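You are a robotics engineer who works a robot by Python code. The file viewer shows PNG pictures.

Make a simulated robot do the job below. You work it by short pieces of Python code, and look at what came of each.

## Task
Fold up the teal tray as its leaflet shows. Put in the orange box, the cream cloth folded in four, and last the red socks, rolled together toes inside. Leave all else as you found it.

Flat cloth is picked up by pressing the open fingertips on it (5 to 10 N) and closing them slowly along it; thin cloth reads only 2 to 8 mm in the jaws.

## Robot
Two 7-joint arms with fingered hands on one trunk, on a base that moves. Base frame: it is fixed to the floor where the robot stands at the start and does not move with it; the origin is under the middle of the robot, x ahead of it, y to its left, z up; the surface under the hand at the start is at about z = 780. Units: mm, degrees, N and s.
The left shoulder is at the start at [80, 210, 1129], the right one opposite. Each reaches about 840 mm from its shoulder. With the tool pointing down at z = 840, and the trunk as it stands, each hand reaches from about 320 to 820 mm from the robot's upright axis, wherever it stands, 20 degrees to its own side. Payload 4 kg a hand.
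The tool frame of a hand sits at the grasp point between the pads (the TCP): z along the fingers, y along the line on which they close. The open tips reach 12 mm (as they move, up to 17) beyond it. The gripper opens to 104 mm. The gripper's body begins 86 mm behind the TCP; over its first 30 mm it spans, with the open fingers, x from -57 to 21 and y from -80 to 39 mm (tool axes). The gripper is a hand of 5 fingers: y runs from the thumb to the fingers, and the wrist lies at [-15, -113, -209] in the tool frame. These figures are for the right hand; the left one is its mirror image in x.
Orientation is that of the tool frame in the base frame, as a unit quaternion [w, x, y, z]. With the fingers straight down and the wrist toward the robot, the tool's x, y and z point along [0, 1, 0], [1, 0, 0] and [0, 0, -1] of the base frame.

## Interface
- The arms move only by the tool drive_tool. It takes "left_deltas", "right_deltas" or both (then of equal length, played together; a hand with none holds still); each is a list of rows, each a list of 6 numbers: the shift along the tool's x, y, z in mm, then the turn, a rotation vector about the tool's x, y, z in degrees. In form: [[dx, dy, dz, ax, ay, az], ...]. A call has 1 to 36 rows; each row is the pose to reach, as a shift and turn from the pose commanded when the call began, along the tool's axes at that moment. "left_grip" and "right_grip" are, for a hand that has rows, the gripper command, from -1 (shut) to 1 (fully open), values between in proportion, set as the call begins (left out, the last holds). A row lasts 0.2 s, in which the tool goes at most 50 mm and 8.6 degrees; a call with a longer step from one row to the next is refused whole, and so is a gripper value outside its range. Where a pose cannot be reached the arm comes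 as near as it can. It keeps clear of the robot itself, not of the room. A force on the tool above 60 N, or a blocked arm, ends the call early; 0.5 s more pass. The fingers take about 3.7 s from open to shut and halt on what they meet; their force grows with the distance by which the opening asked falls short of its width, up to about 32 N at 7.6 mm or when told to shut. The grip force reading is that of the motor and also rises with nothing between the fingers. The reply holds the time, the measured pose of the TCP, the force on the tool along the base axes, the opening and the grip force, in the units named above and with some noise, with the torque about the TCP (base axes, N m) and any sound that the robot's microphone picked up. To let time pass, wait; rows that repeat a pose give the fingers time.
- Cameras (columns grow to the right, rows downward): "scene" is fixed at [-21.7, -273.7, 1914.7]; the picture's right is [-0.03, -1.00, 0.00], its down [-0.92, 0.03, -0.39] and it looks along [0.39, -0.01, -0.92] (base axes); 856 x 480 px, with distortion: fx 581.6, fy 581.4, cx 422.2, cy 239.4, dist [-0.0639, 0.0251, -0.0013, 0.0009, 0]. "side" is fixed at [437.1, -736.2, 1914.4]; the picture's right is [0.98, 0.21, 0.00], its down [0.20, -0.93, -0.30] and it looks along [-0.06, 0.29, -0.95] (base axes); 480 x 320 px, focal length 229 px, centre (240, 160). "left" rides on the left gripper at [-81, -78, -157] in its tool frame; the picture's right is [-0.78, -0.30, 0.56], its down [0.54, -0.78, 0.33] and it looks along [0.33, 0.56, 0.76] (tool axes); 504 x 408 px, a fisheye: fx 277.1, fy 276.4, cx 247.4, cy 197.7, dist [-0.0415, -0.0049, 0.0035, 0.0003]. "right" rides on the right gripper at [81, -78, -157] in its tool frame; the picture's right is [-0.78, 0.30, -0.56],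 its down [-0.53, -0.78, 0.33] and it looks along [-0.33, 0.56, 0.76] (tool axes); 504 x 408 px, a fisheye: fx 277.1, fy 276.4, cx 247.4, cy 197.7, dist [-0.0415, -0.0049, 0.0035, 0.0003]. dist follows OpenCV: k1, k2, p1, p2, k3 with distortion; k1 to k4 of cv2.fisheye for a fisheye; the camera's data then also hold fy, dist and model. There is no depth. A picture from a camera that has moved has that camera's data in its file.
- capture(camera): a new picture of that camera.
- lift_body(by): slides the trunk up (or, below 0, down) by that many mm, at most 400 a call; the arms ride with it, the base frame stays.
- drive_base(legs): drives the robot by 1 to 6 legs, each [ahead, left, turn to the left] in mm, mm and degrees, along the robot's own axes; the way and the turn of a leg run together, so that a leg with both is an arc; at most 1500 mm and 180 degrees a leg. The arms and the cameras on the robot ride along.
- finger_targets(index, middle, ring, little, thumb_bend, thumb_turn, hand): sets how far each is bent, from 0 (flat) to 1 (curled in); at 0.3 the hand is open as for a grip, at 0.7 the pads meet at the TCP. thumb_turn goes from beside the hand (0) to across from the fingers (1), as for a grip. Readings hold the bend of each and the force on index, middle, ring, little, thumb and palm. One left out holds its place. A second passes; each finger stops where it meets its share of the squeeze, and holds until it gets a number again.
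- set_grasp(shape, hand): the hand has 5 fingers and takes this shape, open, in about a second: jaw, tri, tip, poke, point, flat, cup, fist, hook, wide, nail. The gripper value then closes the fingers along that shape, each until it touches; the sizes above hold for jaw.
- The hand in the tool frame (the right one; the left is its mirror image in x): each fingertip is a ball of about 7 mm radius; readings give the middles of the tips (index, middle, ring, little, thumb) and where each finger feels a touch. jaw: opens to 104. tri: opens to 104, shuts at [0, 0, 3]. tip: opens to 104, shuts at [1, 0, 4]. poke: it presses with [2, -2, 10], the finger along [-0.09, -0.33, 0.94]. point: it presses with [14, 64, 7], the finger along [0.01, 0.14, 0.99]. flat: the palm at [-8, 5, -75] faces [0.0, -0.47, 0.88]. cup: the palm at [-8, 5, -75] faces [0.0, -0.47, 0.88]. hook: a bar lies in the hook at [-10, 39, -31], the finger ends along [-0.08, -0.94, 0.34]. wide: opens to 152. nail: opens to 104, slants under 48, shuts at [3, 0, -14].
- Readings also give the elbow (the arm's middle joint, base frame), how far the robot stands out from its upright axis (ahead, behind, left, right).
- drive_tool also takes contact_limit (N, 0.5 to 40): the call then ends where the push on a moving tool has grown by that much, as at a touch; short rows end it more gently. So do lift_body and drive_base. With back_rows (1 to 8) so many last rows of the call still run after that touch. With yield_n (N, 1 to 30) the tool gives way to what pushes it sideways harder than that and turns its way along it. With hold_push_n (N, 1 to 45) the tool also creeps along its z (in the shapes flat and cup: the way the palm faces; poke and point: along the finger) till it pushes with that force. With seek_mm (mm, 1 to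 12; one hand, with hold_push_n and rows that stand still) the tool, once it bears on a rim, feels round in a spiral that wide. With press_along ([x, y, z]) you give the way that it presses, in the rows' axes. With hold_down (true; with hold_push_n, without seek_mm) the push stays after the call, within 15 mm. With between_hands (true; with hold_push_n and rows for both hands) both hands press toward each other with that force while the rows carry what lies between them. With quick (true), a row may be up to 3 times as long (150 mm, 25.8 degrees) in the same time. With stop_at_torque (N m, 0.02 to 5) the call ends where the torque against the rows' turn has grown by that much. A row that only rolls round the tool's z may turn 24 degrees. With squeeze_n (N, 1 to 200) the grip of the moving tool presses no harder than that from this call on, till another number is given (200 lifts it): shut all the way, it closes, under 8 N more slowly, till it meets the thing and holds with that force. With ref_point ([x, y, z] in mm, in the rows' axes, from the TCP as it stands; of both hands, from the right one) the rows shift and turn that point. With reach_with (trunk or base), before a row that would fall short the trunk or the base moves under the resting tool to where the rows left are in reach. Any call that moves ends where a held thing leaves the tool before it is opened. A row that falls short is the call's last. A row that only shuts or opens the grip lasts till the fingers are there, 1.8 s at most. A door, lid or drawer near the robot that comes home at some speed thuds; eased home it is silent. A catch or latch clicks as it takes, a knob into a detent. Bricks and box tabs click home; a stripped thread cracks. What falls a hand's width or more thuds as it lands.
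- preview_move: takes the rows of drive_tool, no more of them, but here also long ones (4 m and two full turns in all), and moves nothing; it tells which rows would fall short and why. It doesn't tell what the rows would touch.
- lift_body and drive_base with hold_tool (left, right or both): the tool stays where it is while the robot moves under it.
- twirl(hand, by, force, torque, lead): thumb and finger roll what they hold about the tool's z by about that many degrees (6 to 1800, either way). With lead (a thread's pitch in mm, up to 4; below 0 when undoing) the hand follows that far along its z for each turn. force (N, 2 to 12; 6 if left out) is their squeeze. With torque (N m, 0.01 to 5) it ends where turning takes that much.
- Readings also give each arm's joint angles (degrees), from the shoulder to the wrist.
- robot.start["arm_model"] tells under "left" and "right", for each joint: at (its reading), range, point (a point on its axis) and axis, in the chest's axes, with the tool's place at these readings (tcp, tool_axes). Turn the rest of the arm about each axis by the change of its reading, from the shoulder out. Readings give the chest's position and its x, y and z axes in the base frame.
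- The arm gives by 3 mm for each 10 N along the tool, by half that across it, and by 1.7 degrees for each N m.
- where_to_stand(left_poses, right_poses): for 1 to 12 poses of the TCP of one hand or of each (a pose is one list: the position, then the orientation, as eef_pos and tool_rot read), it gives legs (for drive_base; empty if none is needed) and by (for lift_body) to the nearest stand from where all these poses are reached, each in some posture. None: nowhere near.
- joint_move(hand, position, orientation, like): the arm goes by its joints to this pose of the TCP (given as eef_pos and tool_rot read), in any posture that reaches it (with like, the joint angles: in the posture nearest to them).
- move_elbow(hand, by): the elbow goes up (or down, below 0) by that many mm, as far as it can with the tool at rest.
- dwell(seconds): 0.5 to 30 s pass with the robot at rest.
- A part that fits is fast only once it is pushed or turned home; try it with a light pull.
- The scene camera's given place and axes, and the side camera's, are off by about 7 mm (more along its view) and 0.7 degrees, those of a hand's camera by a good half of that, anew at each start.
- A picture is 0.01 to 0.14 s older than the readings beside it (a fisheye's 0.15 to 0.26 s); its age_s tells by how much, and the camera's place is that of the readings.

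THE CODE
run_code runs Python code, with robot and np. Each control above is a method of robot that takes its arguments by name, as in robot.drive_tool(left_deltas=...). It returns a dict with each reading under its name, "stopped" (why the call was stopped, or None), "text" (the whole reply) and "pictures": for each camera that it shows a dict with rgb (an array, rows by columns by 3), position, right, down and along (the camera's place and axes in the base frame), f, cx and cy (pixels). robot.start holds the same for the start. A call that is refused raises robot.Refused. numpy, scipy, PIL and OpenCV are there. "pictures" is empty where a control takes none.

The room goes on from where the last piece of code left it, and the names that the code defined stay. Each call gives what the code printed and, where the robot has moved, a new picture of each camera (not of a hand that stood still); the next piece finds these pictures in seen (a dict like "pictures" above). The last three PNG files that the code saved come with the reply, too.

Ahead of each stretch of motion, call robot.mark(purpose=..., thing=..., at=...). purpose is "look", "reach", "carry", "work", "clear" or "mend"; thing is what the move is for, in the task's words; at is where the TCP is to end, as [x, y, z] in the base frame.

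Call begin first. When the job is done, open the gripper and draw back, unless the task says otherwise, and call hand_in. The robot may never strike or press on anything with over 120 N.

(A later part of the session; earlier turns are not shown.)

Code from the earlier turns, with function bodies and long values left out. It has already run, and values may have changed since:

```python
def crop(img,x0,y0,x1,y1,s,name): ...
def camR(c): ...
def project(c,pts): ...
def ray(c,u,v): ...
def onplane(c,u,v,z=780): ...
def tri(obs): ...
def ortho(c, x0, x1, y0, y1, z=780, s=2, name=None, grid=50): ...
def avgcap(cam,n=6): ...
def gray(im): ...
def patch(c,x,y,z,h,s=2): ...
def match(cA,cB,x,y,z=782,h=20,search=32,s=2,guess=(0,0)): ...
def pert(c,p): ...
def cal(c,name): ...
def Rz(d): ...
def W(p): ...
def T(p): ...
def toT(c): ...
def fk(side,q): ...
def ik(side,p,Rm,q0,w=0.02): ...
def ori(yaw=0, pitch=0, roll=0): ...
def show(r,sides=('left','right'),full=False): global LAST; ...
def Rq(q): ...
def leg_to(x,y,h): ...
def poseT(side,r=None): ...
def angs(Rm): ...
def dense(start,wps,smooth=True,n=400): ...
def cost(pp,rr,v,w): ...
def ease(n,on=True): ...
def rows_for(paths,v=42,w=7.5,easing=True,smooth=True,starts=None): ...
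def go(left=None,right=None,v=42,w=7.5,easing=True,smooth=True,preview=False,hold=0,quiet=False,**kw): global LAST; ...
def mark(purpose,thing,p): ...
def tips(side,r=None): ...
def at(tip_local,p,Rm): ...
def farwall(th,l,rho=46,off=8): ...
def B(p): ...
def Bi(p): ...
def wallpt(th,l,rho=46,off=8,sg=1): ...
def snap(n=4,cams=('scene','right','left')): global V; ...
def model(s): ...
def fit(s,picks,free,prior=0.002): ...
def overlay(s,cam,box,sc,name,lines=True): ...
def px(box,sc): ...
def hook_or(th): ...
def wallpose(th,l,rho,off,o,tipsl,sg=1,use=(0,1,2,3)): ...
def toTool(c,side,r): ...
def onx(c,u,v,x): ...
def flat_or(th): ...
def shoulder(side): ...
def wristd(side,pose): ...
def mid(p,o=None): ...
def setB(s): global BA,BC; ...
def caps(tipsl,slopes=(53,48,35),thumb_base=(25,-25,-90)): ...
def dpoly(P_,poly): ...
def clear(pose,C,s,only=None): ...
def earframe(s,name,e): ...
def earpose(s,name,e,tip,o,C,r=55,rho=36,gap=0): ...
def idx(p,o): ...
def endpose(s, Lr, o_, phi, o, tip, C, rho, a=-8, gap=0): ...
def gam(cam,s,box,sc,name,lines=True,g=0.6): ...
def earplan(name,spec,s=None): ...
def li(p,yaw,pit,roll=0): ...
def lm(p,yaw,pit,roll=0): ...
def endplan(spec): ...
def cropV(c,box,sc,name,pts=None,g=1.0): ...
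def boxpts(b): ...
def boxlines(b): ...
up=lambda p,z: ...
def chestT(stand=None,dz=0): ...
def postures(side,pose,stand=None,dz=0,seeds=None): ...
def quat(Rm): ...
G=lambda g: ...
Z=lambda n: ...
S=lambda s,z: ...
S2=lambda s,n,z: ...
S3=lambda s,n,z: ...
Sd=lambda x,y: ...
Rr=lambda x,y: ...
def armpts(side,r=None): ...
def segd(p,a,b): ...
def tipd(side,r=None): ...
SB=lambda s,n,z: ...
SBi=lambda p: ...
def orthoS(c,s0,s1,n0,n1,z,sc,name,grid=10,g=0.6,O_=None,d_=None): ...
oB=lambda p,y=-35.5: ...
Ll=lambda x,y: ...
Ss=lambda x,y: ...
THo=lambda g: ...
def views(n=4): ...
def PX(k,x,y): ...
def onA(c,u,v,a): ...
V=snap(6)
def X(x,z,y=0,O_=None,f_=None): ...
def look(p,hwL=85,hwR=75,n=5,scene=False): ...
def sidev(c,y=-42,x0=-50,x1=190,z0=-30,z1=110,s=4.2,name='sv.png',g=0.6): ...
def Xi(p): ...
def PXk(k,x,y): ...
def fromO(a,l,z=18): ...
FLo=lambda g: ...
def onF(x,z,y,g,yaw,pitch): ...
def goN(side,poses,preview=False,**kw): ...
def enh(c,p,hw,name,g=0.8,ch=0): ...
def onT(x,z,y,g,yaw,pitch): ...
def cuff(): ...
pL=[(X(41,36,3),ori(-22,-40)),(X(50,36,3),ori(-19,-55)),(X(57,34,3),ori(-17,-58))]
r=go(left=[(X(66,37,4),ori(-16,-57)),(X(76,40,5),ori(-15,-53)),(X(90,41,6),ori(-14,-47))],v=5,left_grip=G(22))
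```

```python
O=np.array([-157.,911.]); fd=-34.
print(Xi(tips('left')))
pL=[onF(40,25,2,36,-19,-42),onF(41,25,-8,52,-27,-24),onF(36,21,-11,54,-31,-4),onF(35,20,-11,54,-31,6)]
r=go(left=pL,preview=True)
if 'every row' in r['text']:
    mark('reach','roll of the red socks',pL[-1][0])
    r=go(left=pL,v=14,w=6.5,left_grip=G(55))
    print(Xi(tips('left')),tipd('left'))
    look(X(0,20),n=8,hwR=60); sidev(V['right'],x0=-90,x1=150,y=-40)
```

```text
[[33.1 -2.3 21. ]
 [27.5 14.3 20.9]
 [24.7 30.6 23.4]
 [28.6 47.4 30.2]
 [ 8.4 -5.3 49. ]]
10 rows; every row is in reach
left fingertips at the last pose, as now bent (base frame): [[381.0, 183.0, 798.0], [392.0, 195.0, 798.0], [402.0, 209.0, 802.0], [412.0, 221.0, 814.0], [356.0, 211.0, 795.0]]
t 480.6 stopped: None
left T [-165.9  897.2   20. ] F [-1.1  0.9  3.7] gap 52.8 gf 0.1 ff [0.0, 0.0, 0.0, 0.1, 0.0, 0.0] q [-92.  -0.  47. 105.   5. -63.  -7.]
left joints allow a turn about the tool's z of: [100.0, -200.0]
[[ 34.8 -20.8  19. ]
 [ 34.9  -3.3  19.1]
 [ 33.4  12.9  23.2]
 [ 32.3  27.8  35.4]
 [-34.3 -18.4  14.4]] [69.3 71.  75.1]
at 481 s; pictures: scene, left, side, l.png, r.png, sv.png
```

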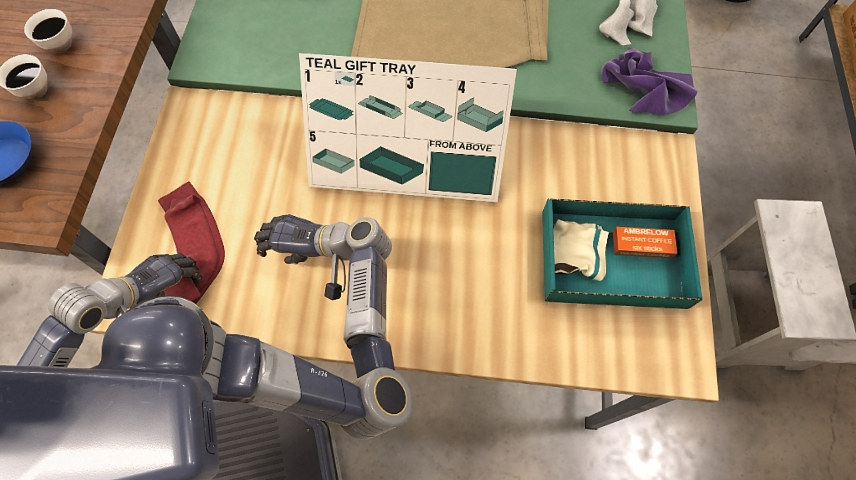

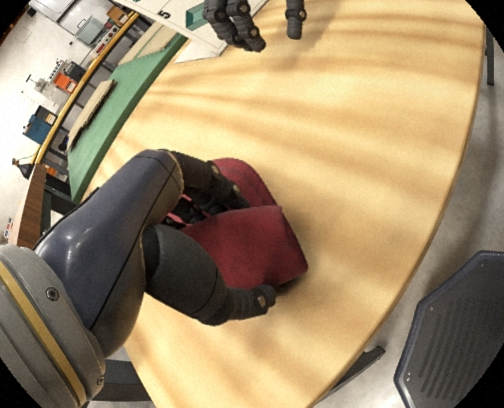

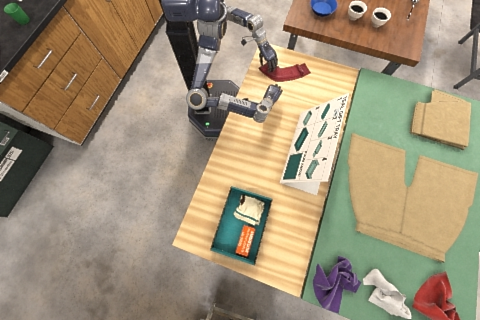

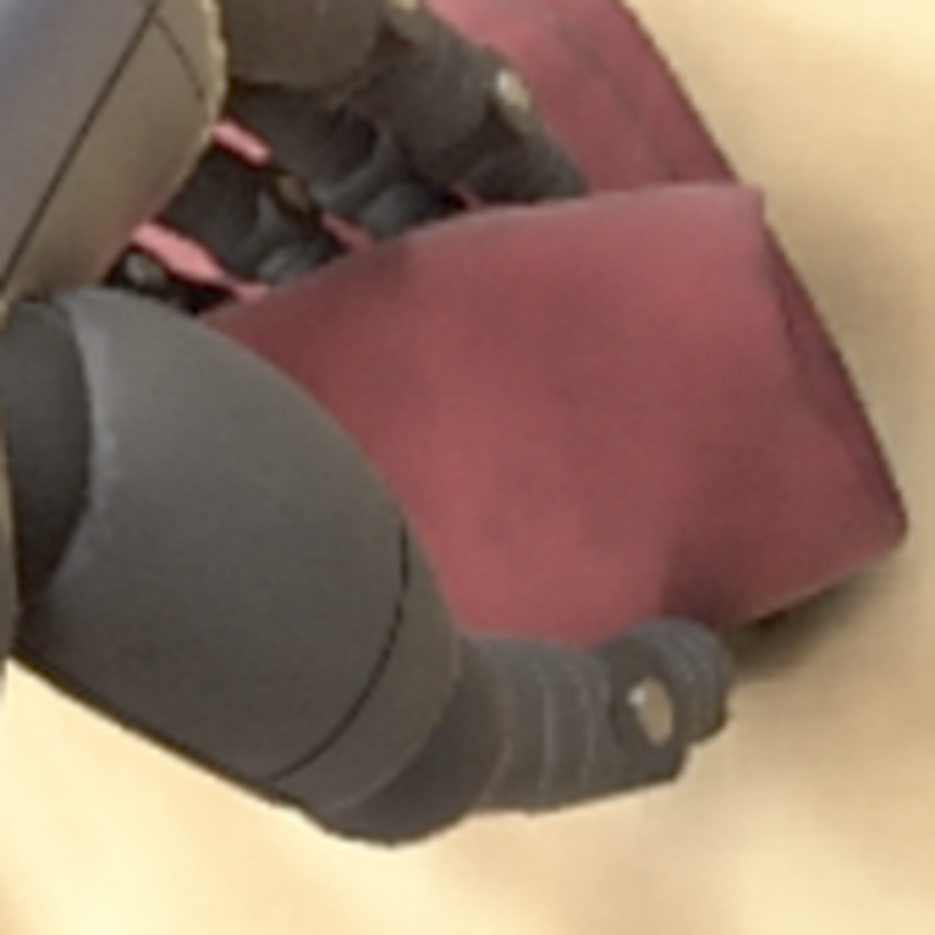

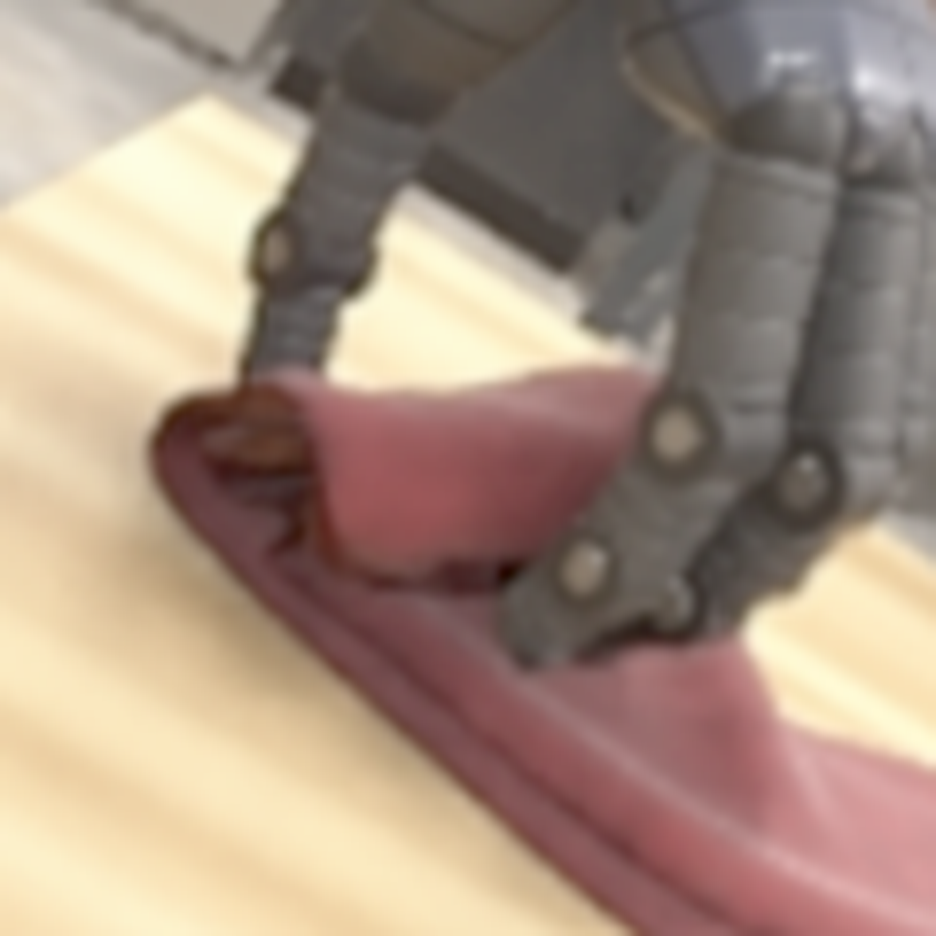

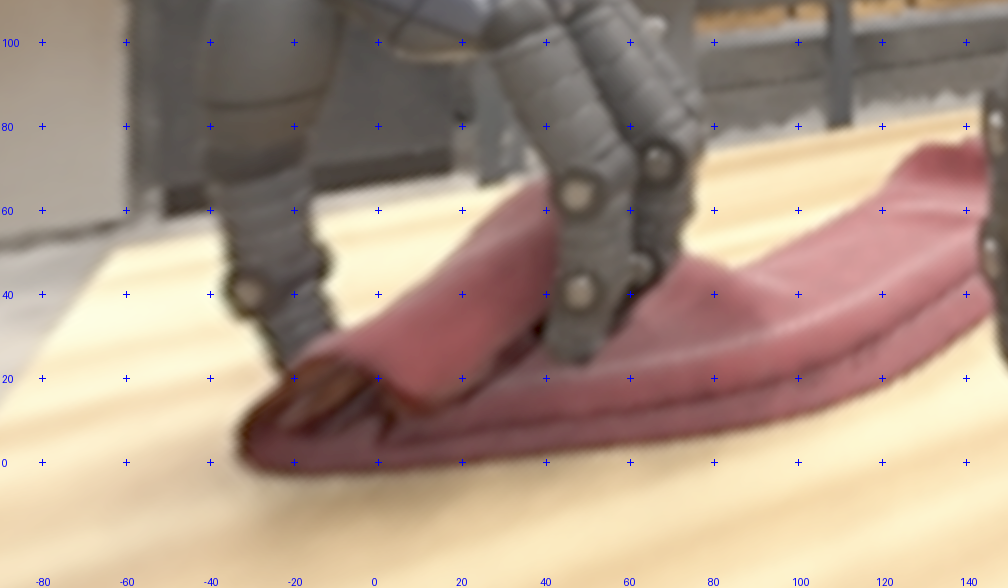

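```python
mark('work','roll of the red socks',X(18,27,-14))
gs=[47,42,36,31,25,20,14,10,7,7,7]
xs=[32,30,29,28,28,28,28,28,28,28,28]
pt=[7,5,1,-4,-9,-14,-19,-23,-25,-25,-25]
zs=[19,18.5,18,18,18,18,18.5,19,19.5,19.5,19.5]
yw=np.linspace(-31,-25,11)
ps=[onF(x,z,-11,g,y_,p) for g,x,z,p,y_ in zip(gs,xs,zs,pt,yw)]
r=goN('left',ps,left_grip=-1,squeeze_n=12)
print(Xi(tips('left')),tipd('left'))
look(X(15,25),n=8,hwR=60); sidev(V['right'],x0=-90,x1=150,y=-40); print(cuff())
```

```text
t 483.3 stopped: None
left T [-148.6  886.5   27.7] F [-0.7  0.   2.7] gap 0.0 gf 12.2 ff [0.0, 0.0, 0.0, 0.0, 0.0, 0.0] q [-74.  34.  41.  81. -20. -96. -13.]
left joints allow a turn about the tool's z of: [110.0, -110.0]
[[ 24.8 -21.7  20.9]
 [ 21.1  -4.1  21.1]
 [ 15.9  13.   26.9]
 [ 21.3  27.9  38.5]
 [  5.9 -17.8  29.7]] [21.2 22.1 32.5]
93.0
at 484 s; pictures: scene, left, side, l.png, r.png, sv.png
```

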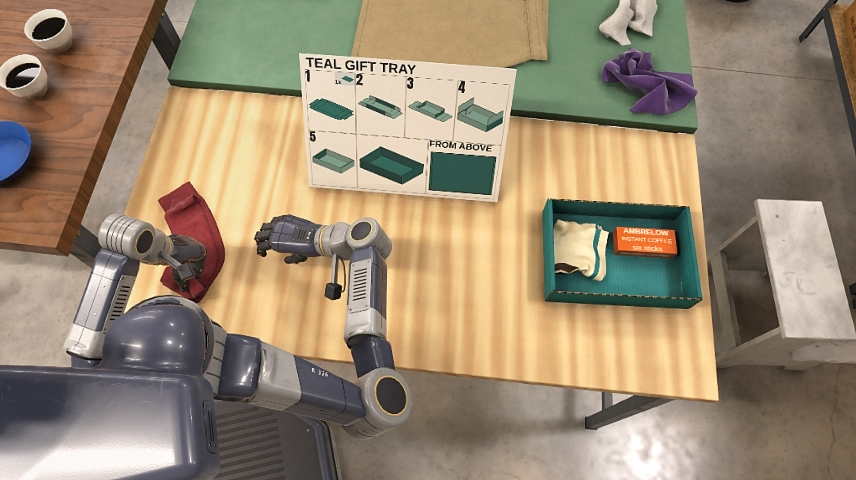

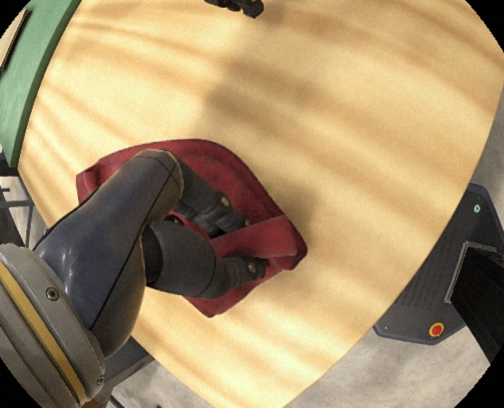

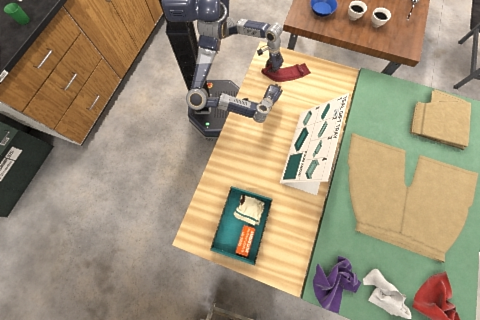

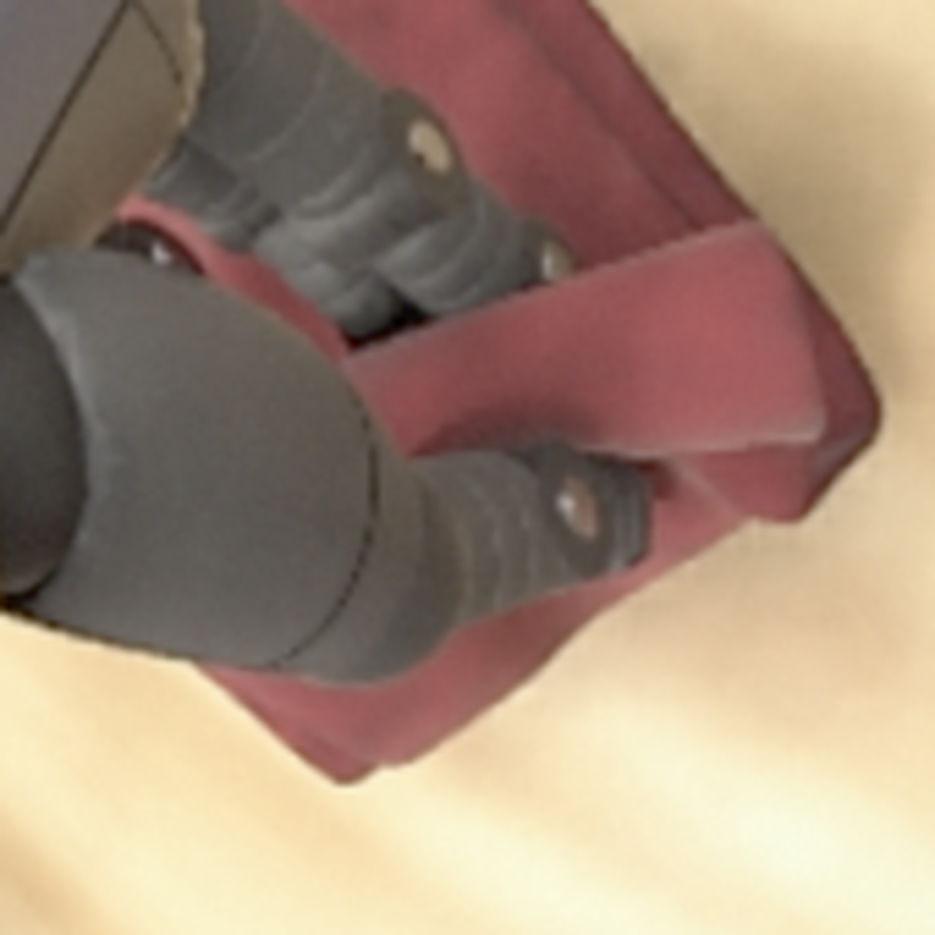

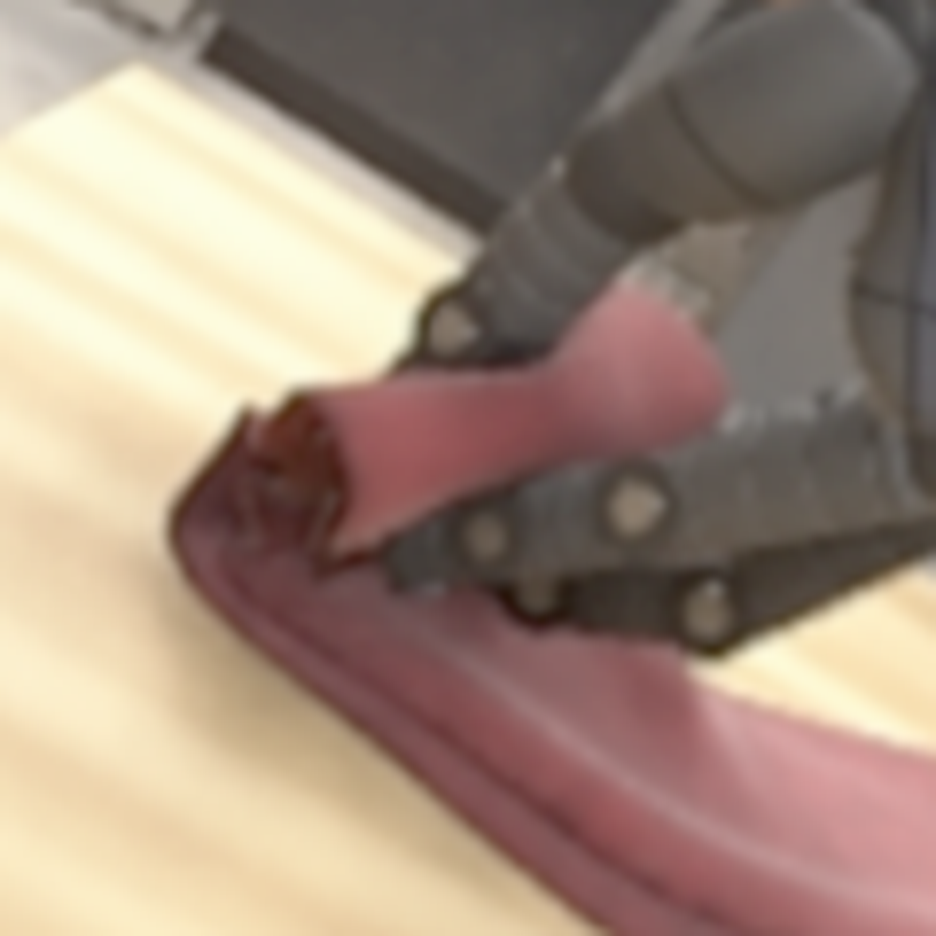

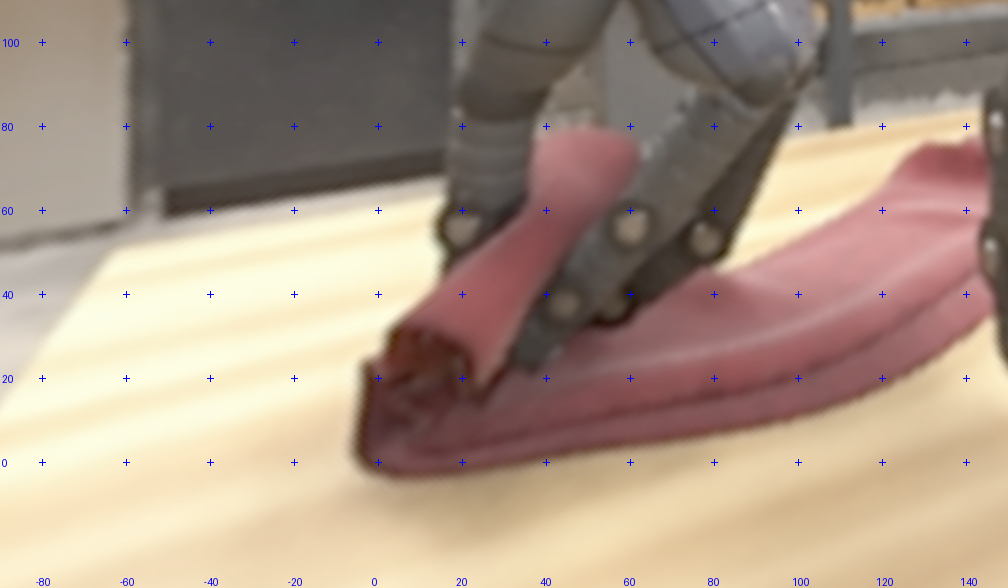

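```python
pL=[((-138,884,42),ori(-15,-36)),((-116,882,47),ori(1,-46)),((-96,884,42),ori(13,-50))]
r=go(left=pL,preview=True)
if 'every row' in r['text']:
    mark('work','roll of the red socks (round the heel)',pL[-1][0])
    r=go(left=pL,v=12,w=6)
    O=np.array([-96.,898.]); fd=13.
    print(Xi(tips('left')),tipd('left'))
    look(X(0,25),n=8,hwR=60,hwL=110); ortho(V['scene'],-230,120,800,1040,z=10,s=3,name='o2.png',grid=50)
```

```text
8 rows; every row is in reach
left fingertips at the last pose, as now bent (base frame): [[437.0, 169.0, 810.0], [435.0, 186.0, 811.0], [434.0, 203.0, 817.0], [444.0, 219.0, 824.0], [425.0, 174.0, 824.0]]
t 485.9 stopped: None
left T [-96.1 883.2  37.6] F [-5.2 -2.4  4.8] gap 0.0 gf 11.9 ff [0.0, 0.0, 0.1, 0.1, 0.1, 0.0] q [ -53.   58.   45.   40.  -33. -102.   20.]
left joints allow a turn about the tool's z of: [80.0, -30.0]
[[ -3.3 -20.3  30.1]
 [ -4.3  -3.1  30.8]
 [ -4.2  14.6  37.3]
 [  7.5  28.4  44.7]
 [-15.7 -13.8  44.6]] [20.2 20.9 31.5]
at 486 s; pictures: scene, left, side, l.png, r.png, o2.png
```

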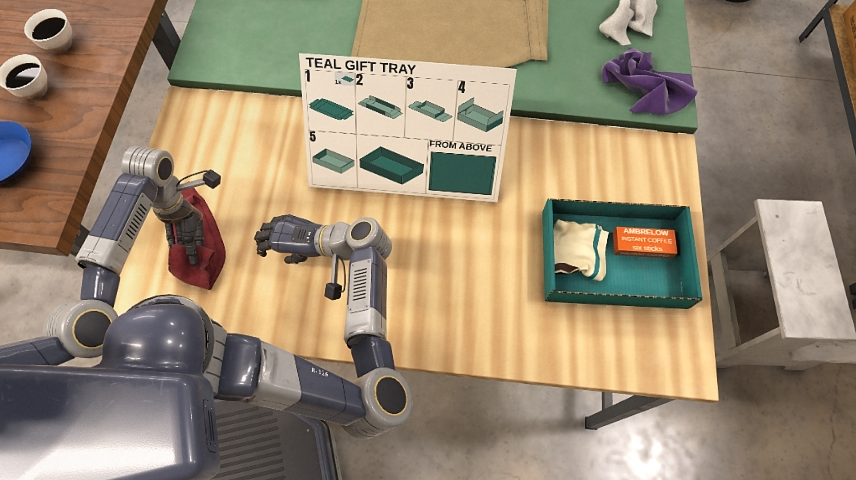

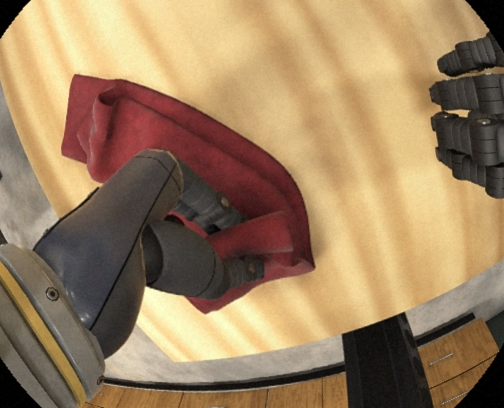

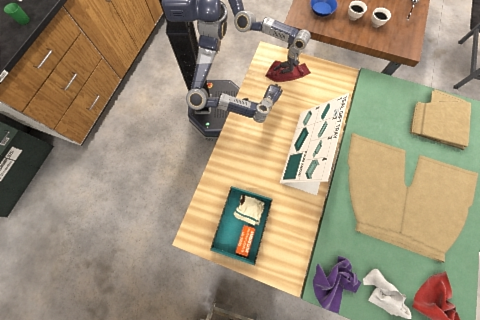

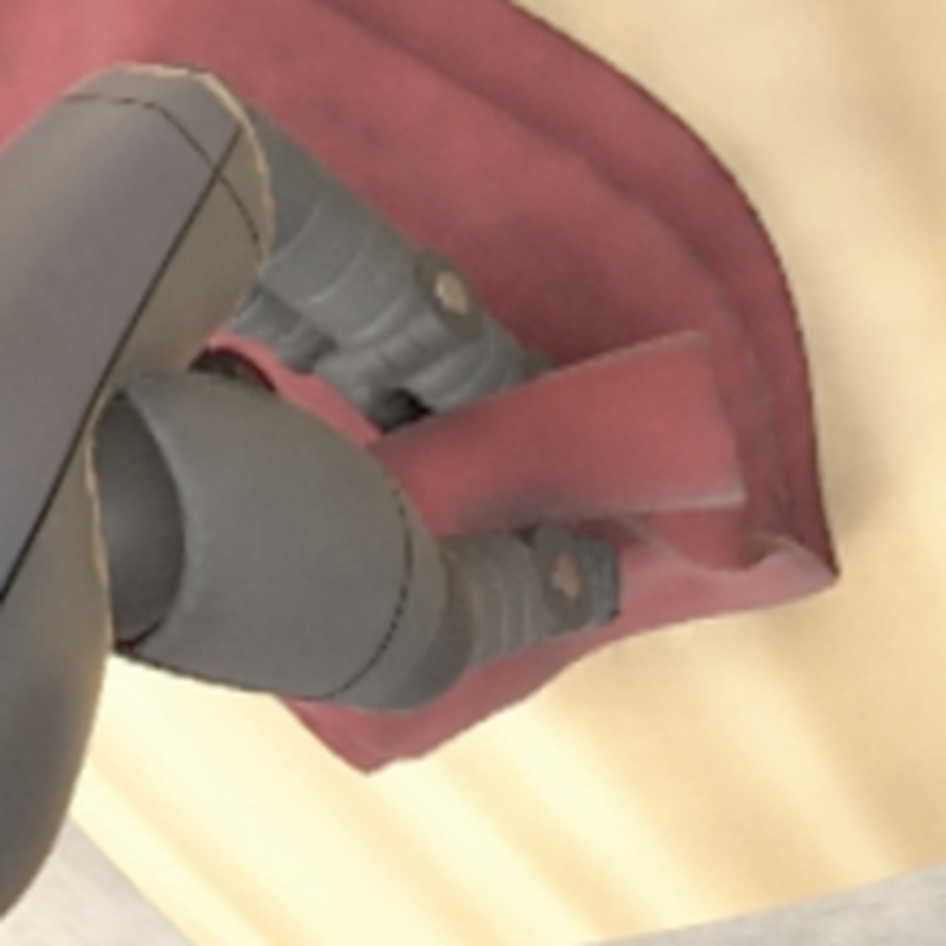

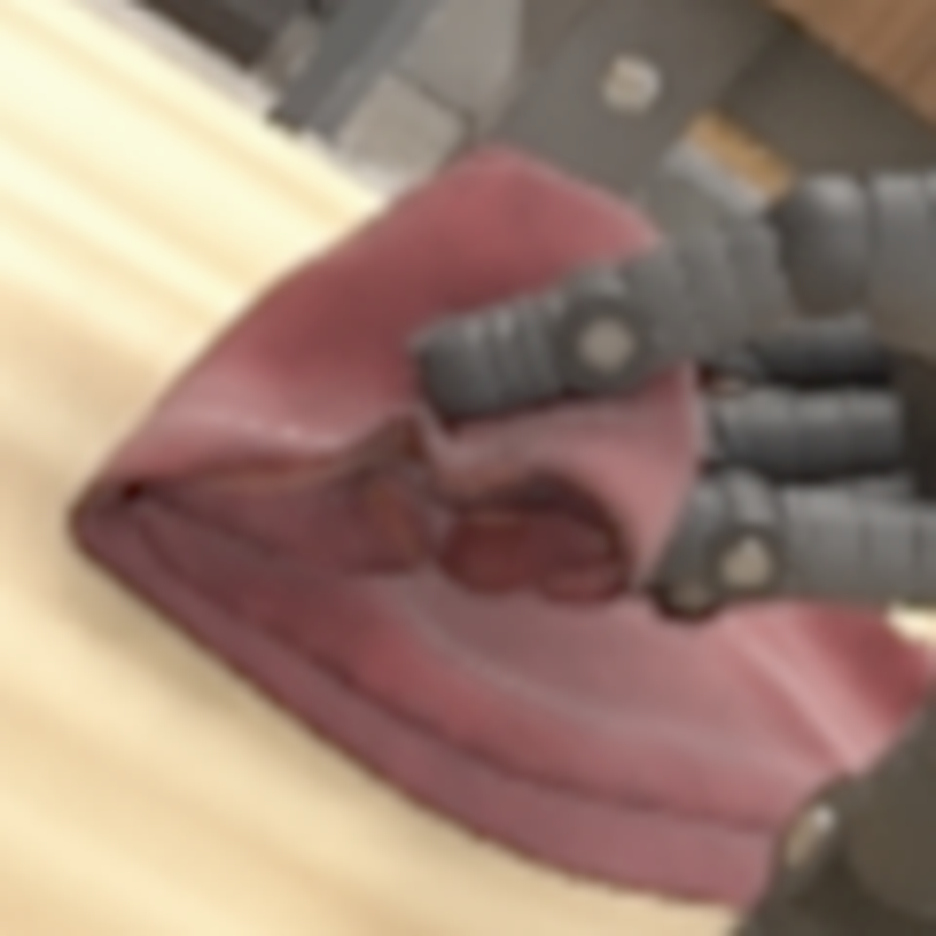

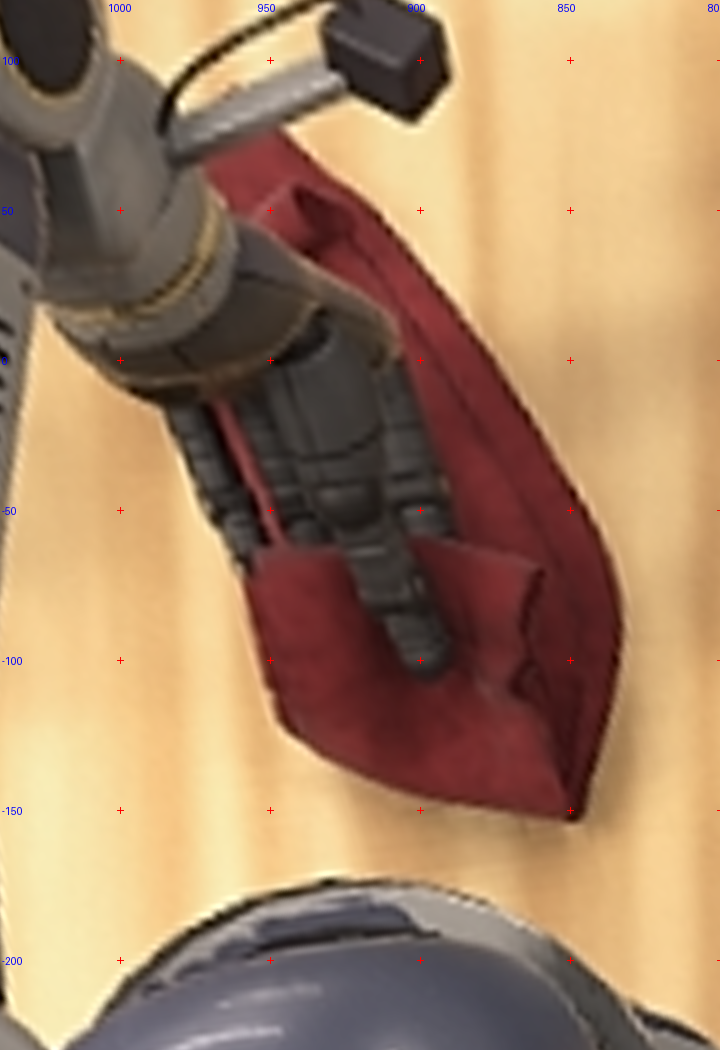

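```python
pL=[((-102,881,39),ori(24,-50)),((-112,877,34),ori(33,-50))]
r=go(left=pL,preview=True)
if 'every row' in r['text']:
    mark('work','roll of the red socks (round the heel)',pL[-1][0])
    r=go(left=pL,v=8,w=5)
    print(Xi(tips('left')),tipd('left'))
    look(X(-10,25),n=8,hwR=60,hwL=110); ortho(V['scene'],-230,120,800,1040,z=10,s=3,name='o2.png',grid=50)
```

```text
3 rows; every row is in reach
left fingertips at the last pose, as now bent (base frame): [[423.0, 165.0, 802.0], [415.0, 180.0, 803.0], [408.0, 196.0, 809.0], [411.0, 214.0, 816.0], [408.0, 166.0, 817.0]]
t 487.5 stopped: None
left T [-112.4  876.    29.7] F [-0.4 -2.3  4.2] gap 0.0 gf 11.9 ff [0.0, 0.0, 0.0, 0.0, 0.1, 0.0] q [ -60.   53.   52.   53.  -32. -103.   35.]
left joints allow a turn about the tool's z of: [110.0, -40.0]
[[-18.7 -23.2  22.2]
 [-25.5  -7.3  23. ]
 [-31.5   9.3  29.4]
 [-25.3  26.2  37. ]
 [-33.7 -20.1  37.6]] [21.7 21.1 30.6]
at 488 s; pictures: scene, left, side, l.png, r.png, o2.png
```

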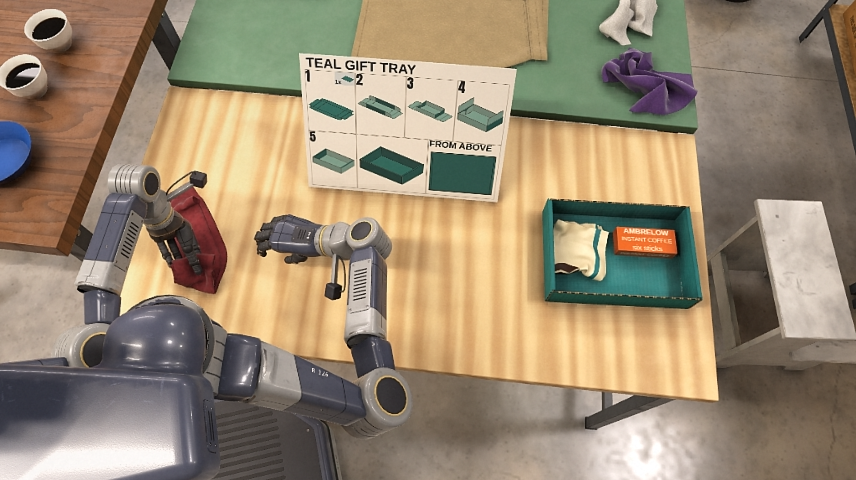

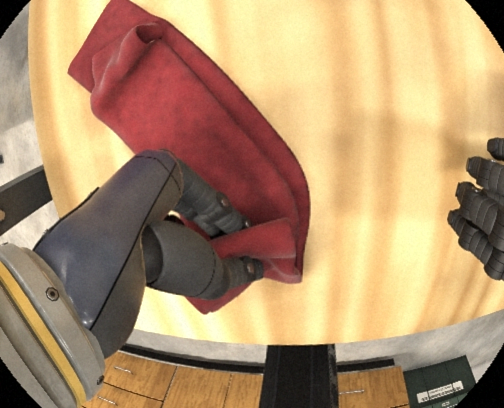

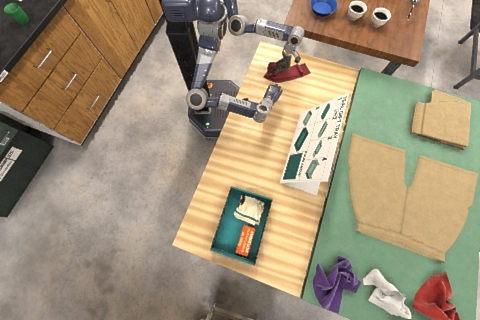

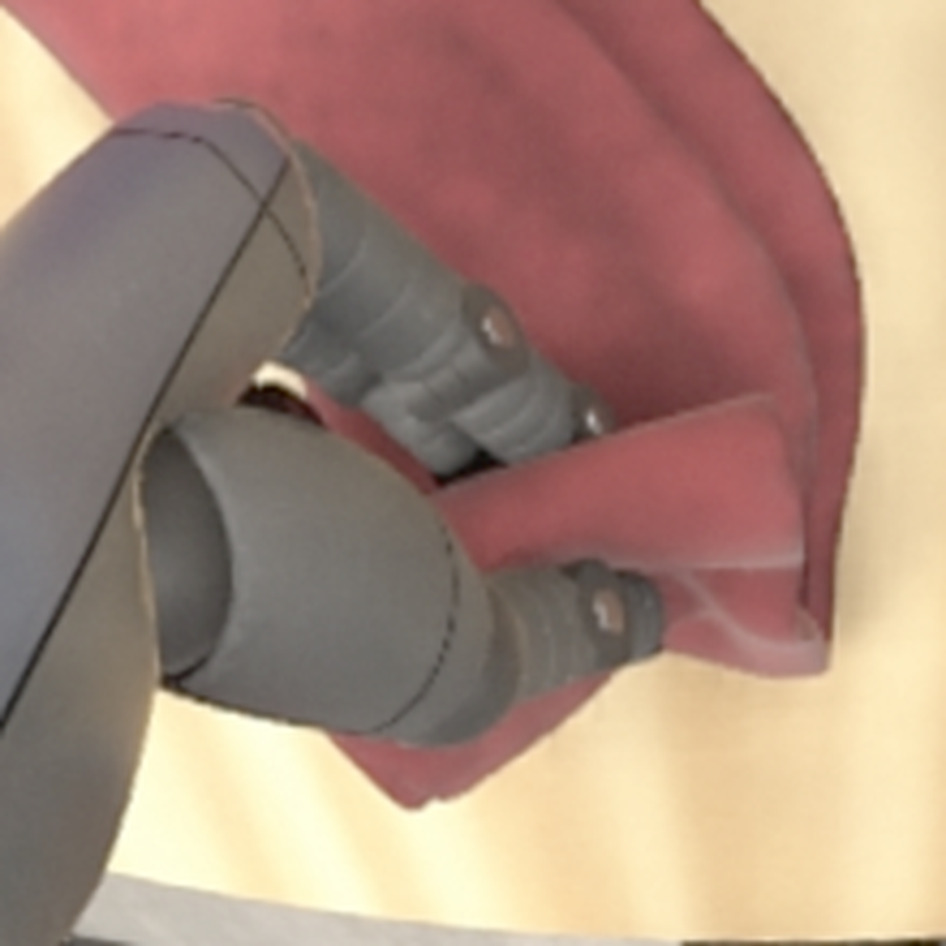

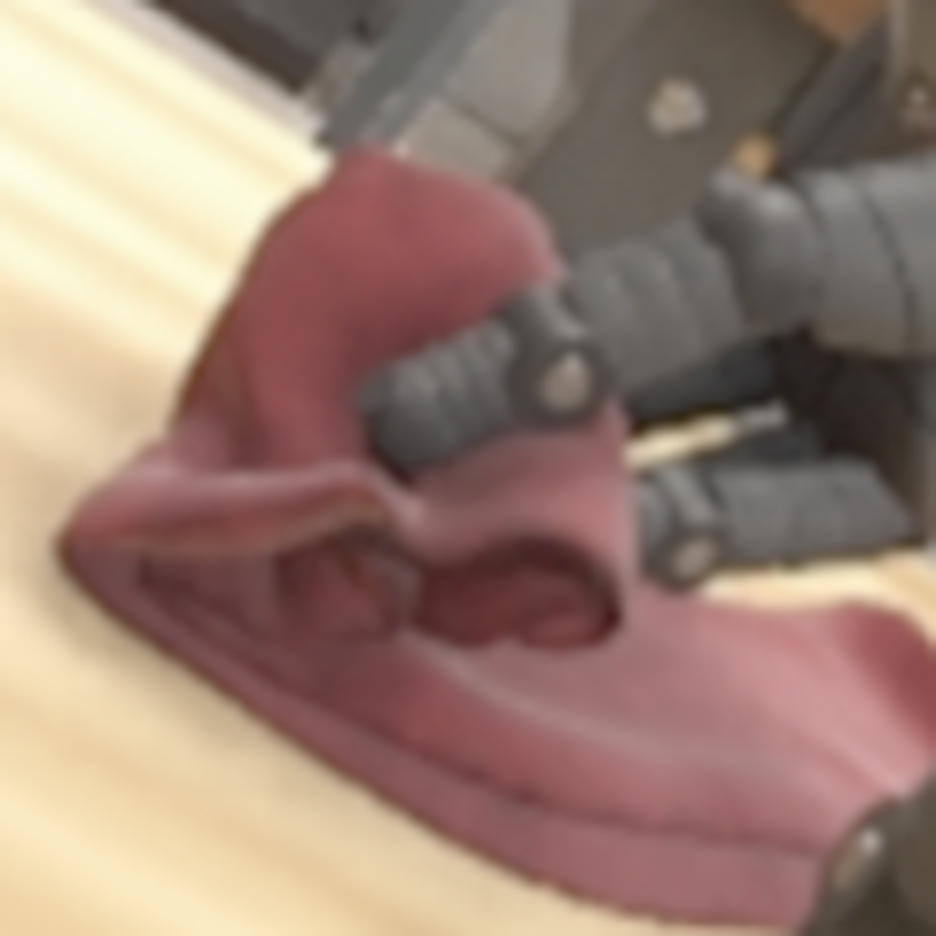

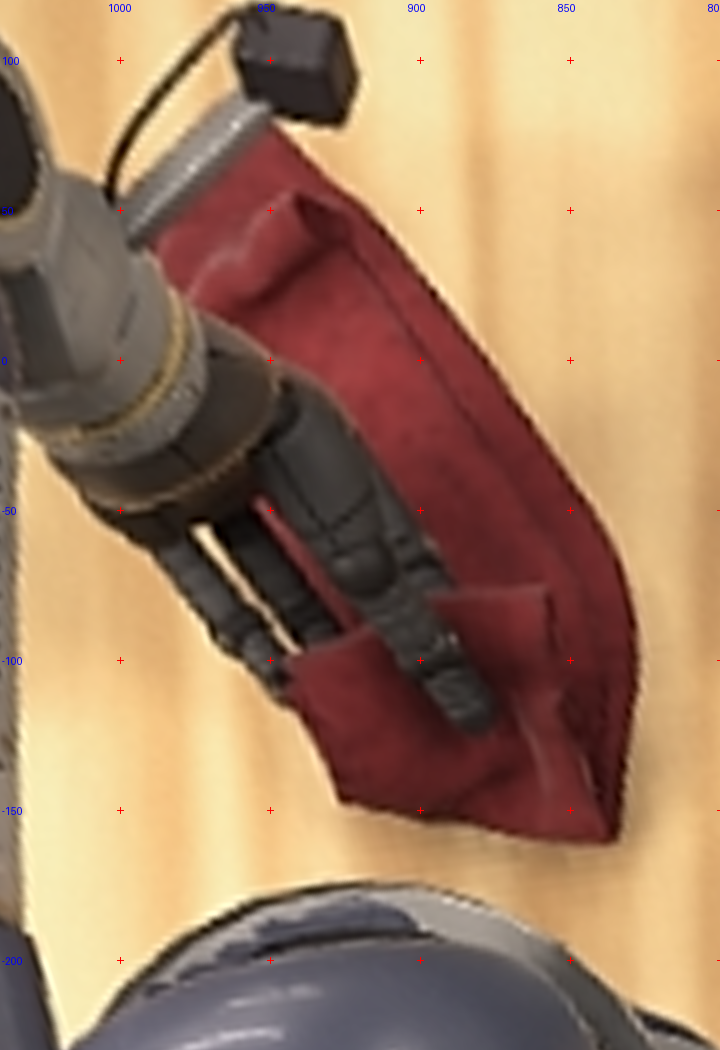

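```python
O=np.array([-112.,877.]); fd=30.
pL=[(X(8,40,0),ori(32,-48)),(X(20,44,1),ori(31,-44)),(X(36,46,3),ori(30,-38))]
mark('clear','roll of the red socks',pL[-1][0])
r=go(left=pL,v=6,left_grip=G(24))
print(Xi(tips('left')),tipd('left'))
look(X(0,25,10),n=8,hwR=60,hwL=110); ortho(V['scene'],-230,120,800,1040,z=10,s=3,name='o2.png',grid=50)
```

```text
t 489.8 stopped: None
left T [-82.7 896.9  41.4] F [-1.8 -2.2  3.9] gap 25.8 gf 0.0 ff [0.0, 0.1, 0.1, 0.0, 0.0, 0.0] q [-61.  52.  47.  58. -35. -99.  32.]
left joints allow a turn about the tool's z of: [110.0, -50.0]
[[47.6 -3.1 26.5]
 [48.2 13.8 26.7]
 [49.7 29.9 29.7]
 [58.9 45.5 39.1]
 [18.1  2.5 51.2]] [38.9 40.4 47. ]
at 490 s; pictures: scene, left, side, l.png, r.png, o2.png
```

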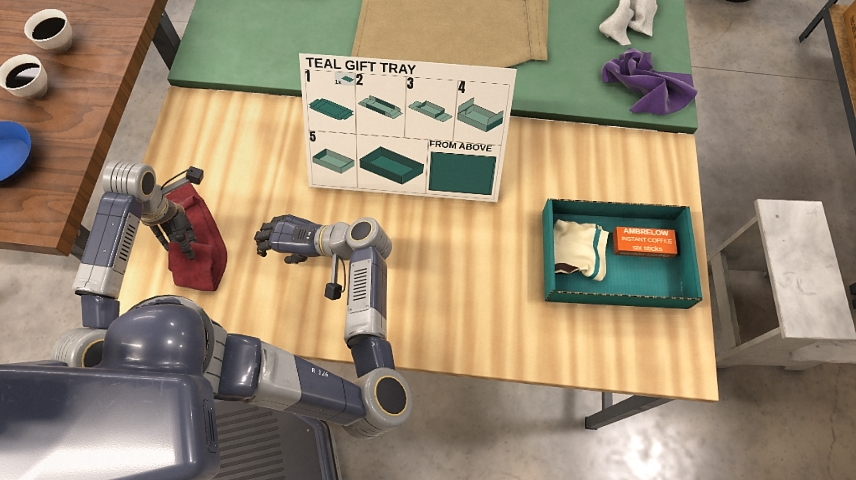

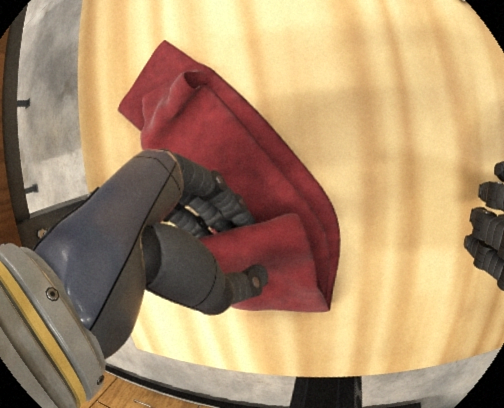

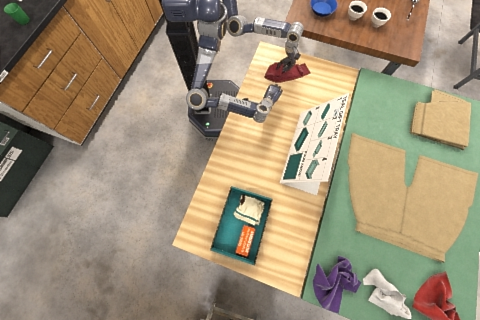

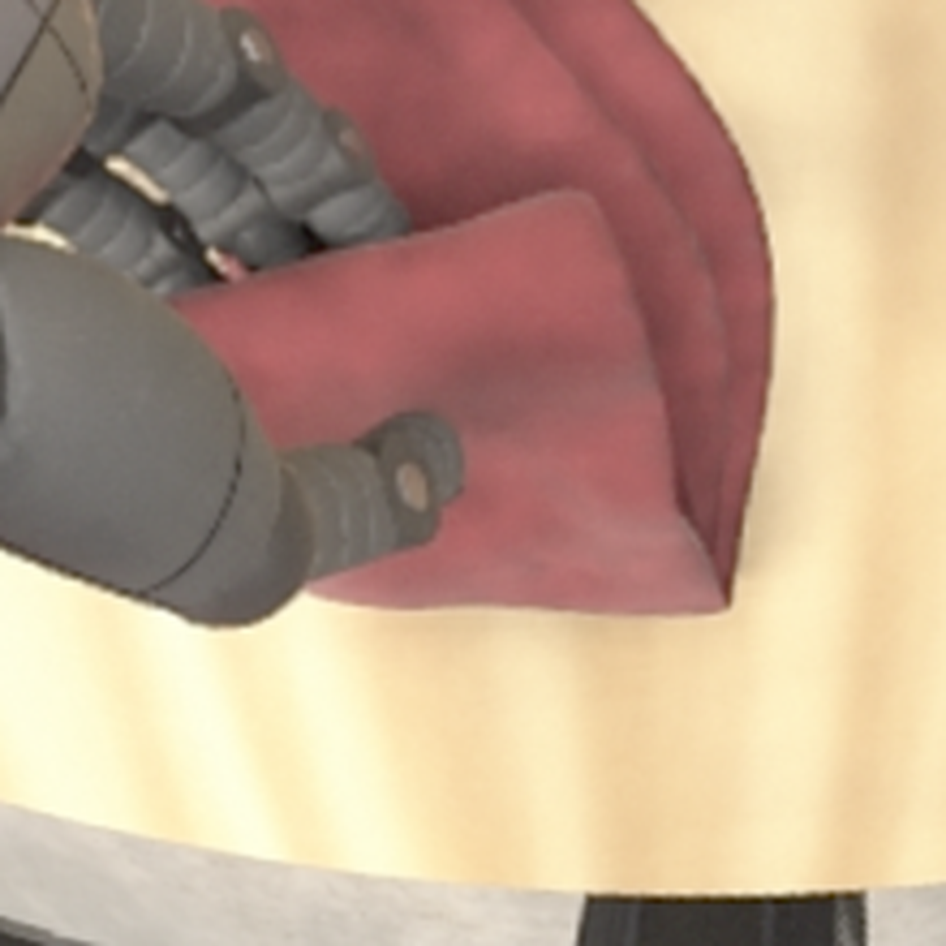

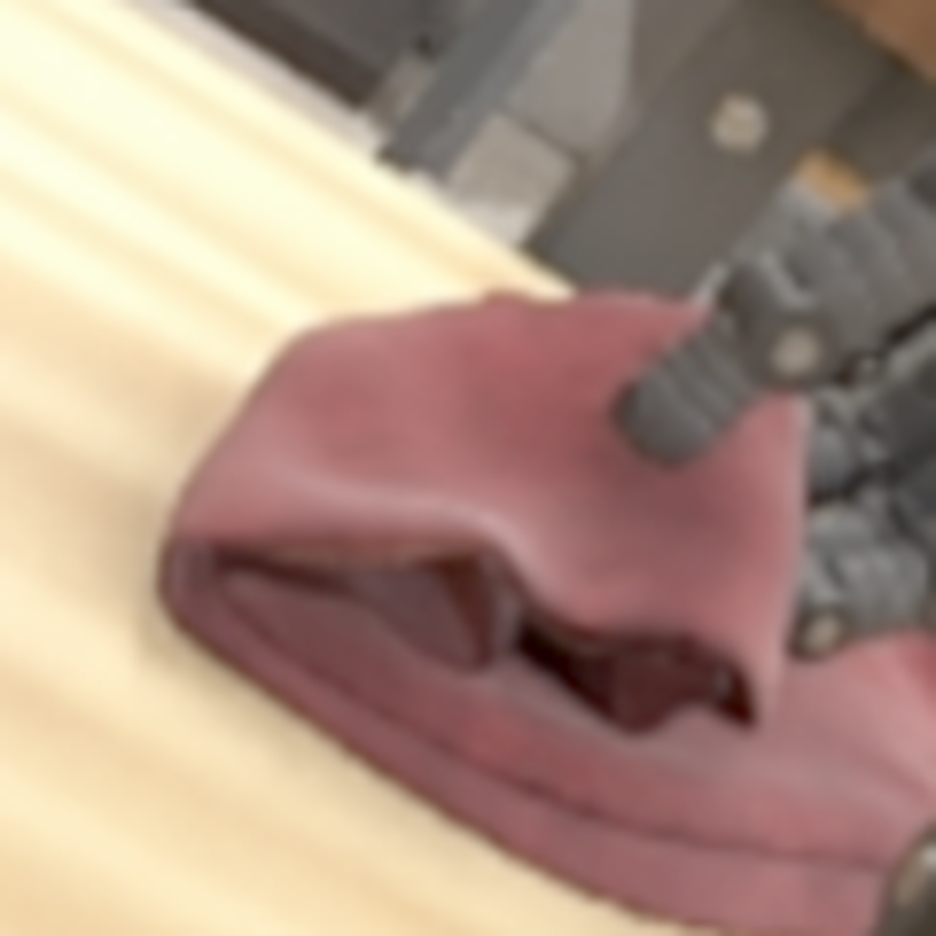

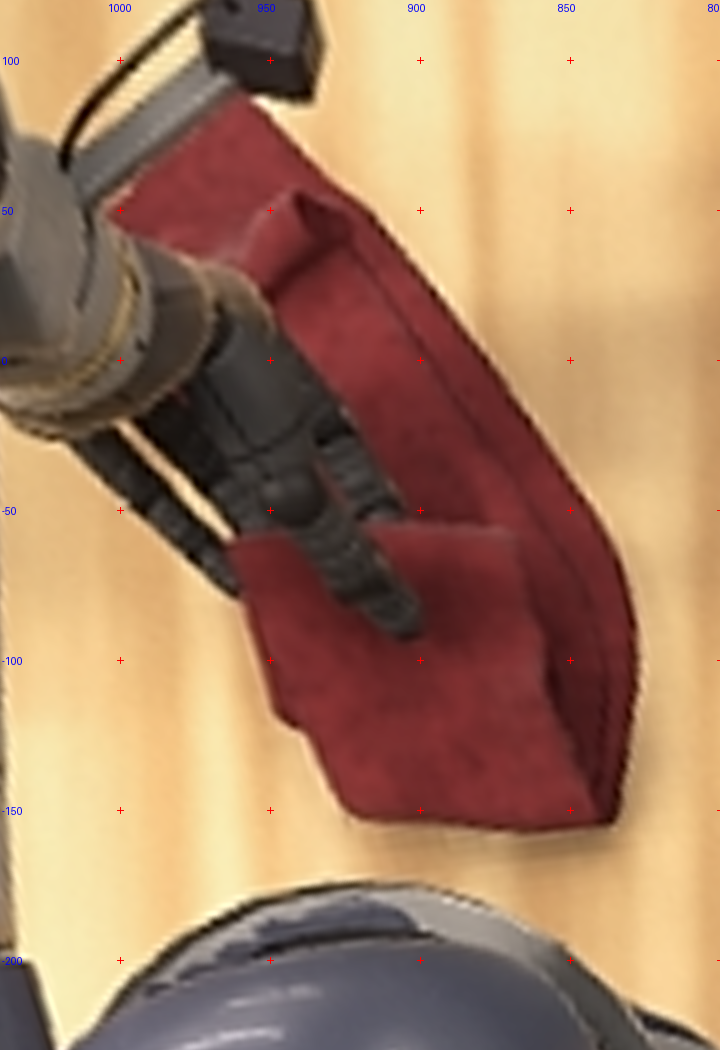

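```python
O=np.array([-155.,882.]); fd=12.
print(Xi(tips('left')))
pL=[onF(83,21,4,45,25,-32),onF(81,18,3,68,17,-16),onF(80,17.5,3,76,13,-4),onF(79,17.5,3,76,12,3)]
r=go(left=pL,preview=True)
if 'every row' in r['text']:
    mark('reach','roll of the red socks',pL[-1][0])
    r=go(left=pL,v=12,w=4.5,left_grip=G(77))
    print(Xi(tips('left')),tipd('left'))
    look(X(40,20),n=8,hwR=60,hwL=100); sidev(V['right'],x0=-50,x1=190,y=-40)
```

```text
[[87.3 -2.1 26.5]
 [82.6 14.1 26.7]
 [79.1 29.9 29.7]
 [82.9 47.6 39.1]
 [57.5 -5.8 51.2]]
8 rows; every row is in reach
left fingertips at the last pose, as now bent (base frame): [[431.0, 180.0, 795.0], [430.0, 197.0, 795.0], [428.0, 213.0, 800.0], [429.0, 229.0, 812.0], [392.0, 183.0, 795.0]]
t 492.6 stopped: None
left T [-123.3  889.1   18.7] F [2.9 0.9 2.7] gap 75.8 gf 0.0 ff [0.0, 0.1, 0.1, 0.0, 0.0, 0.0] q [-89.  17.  38.  91. -37. -74.  42.]
left joints allow a turn about the tool's z of: [230.0, -140.0]
[[ 78.9  -5.8  16.3]
 [ 77.9  11.8  16.8]
 [ 78.7  27.7  20.7]
 [ 75.3  42.4  34. ]
 [-14.5  -0.2  13.6]] [93.6 93.3 97.6]
at 493 s; pictures: scene, left, side, l.png, r.png, sv.png
```

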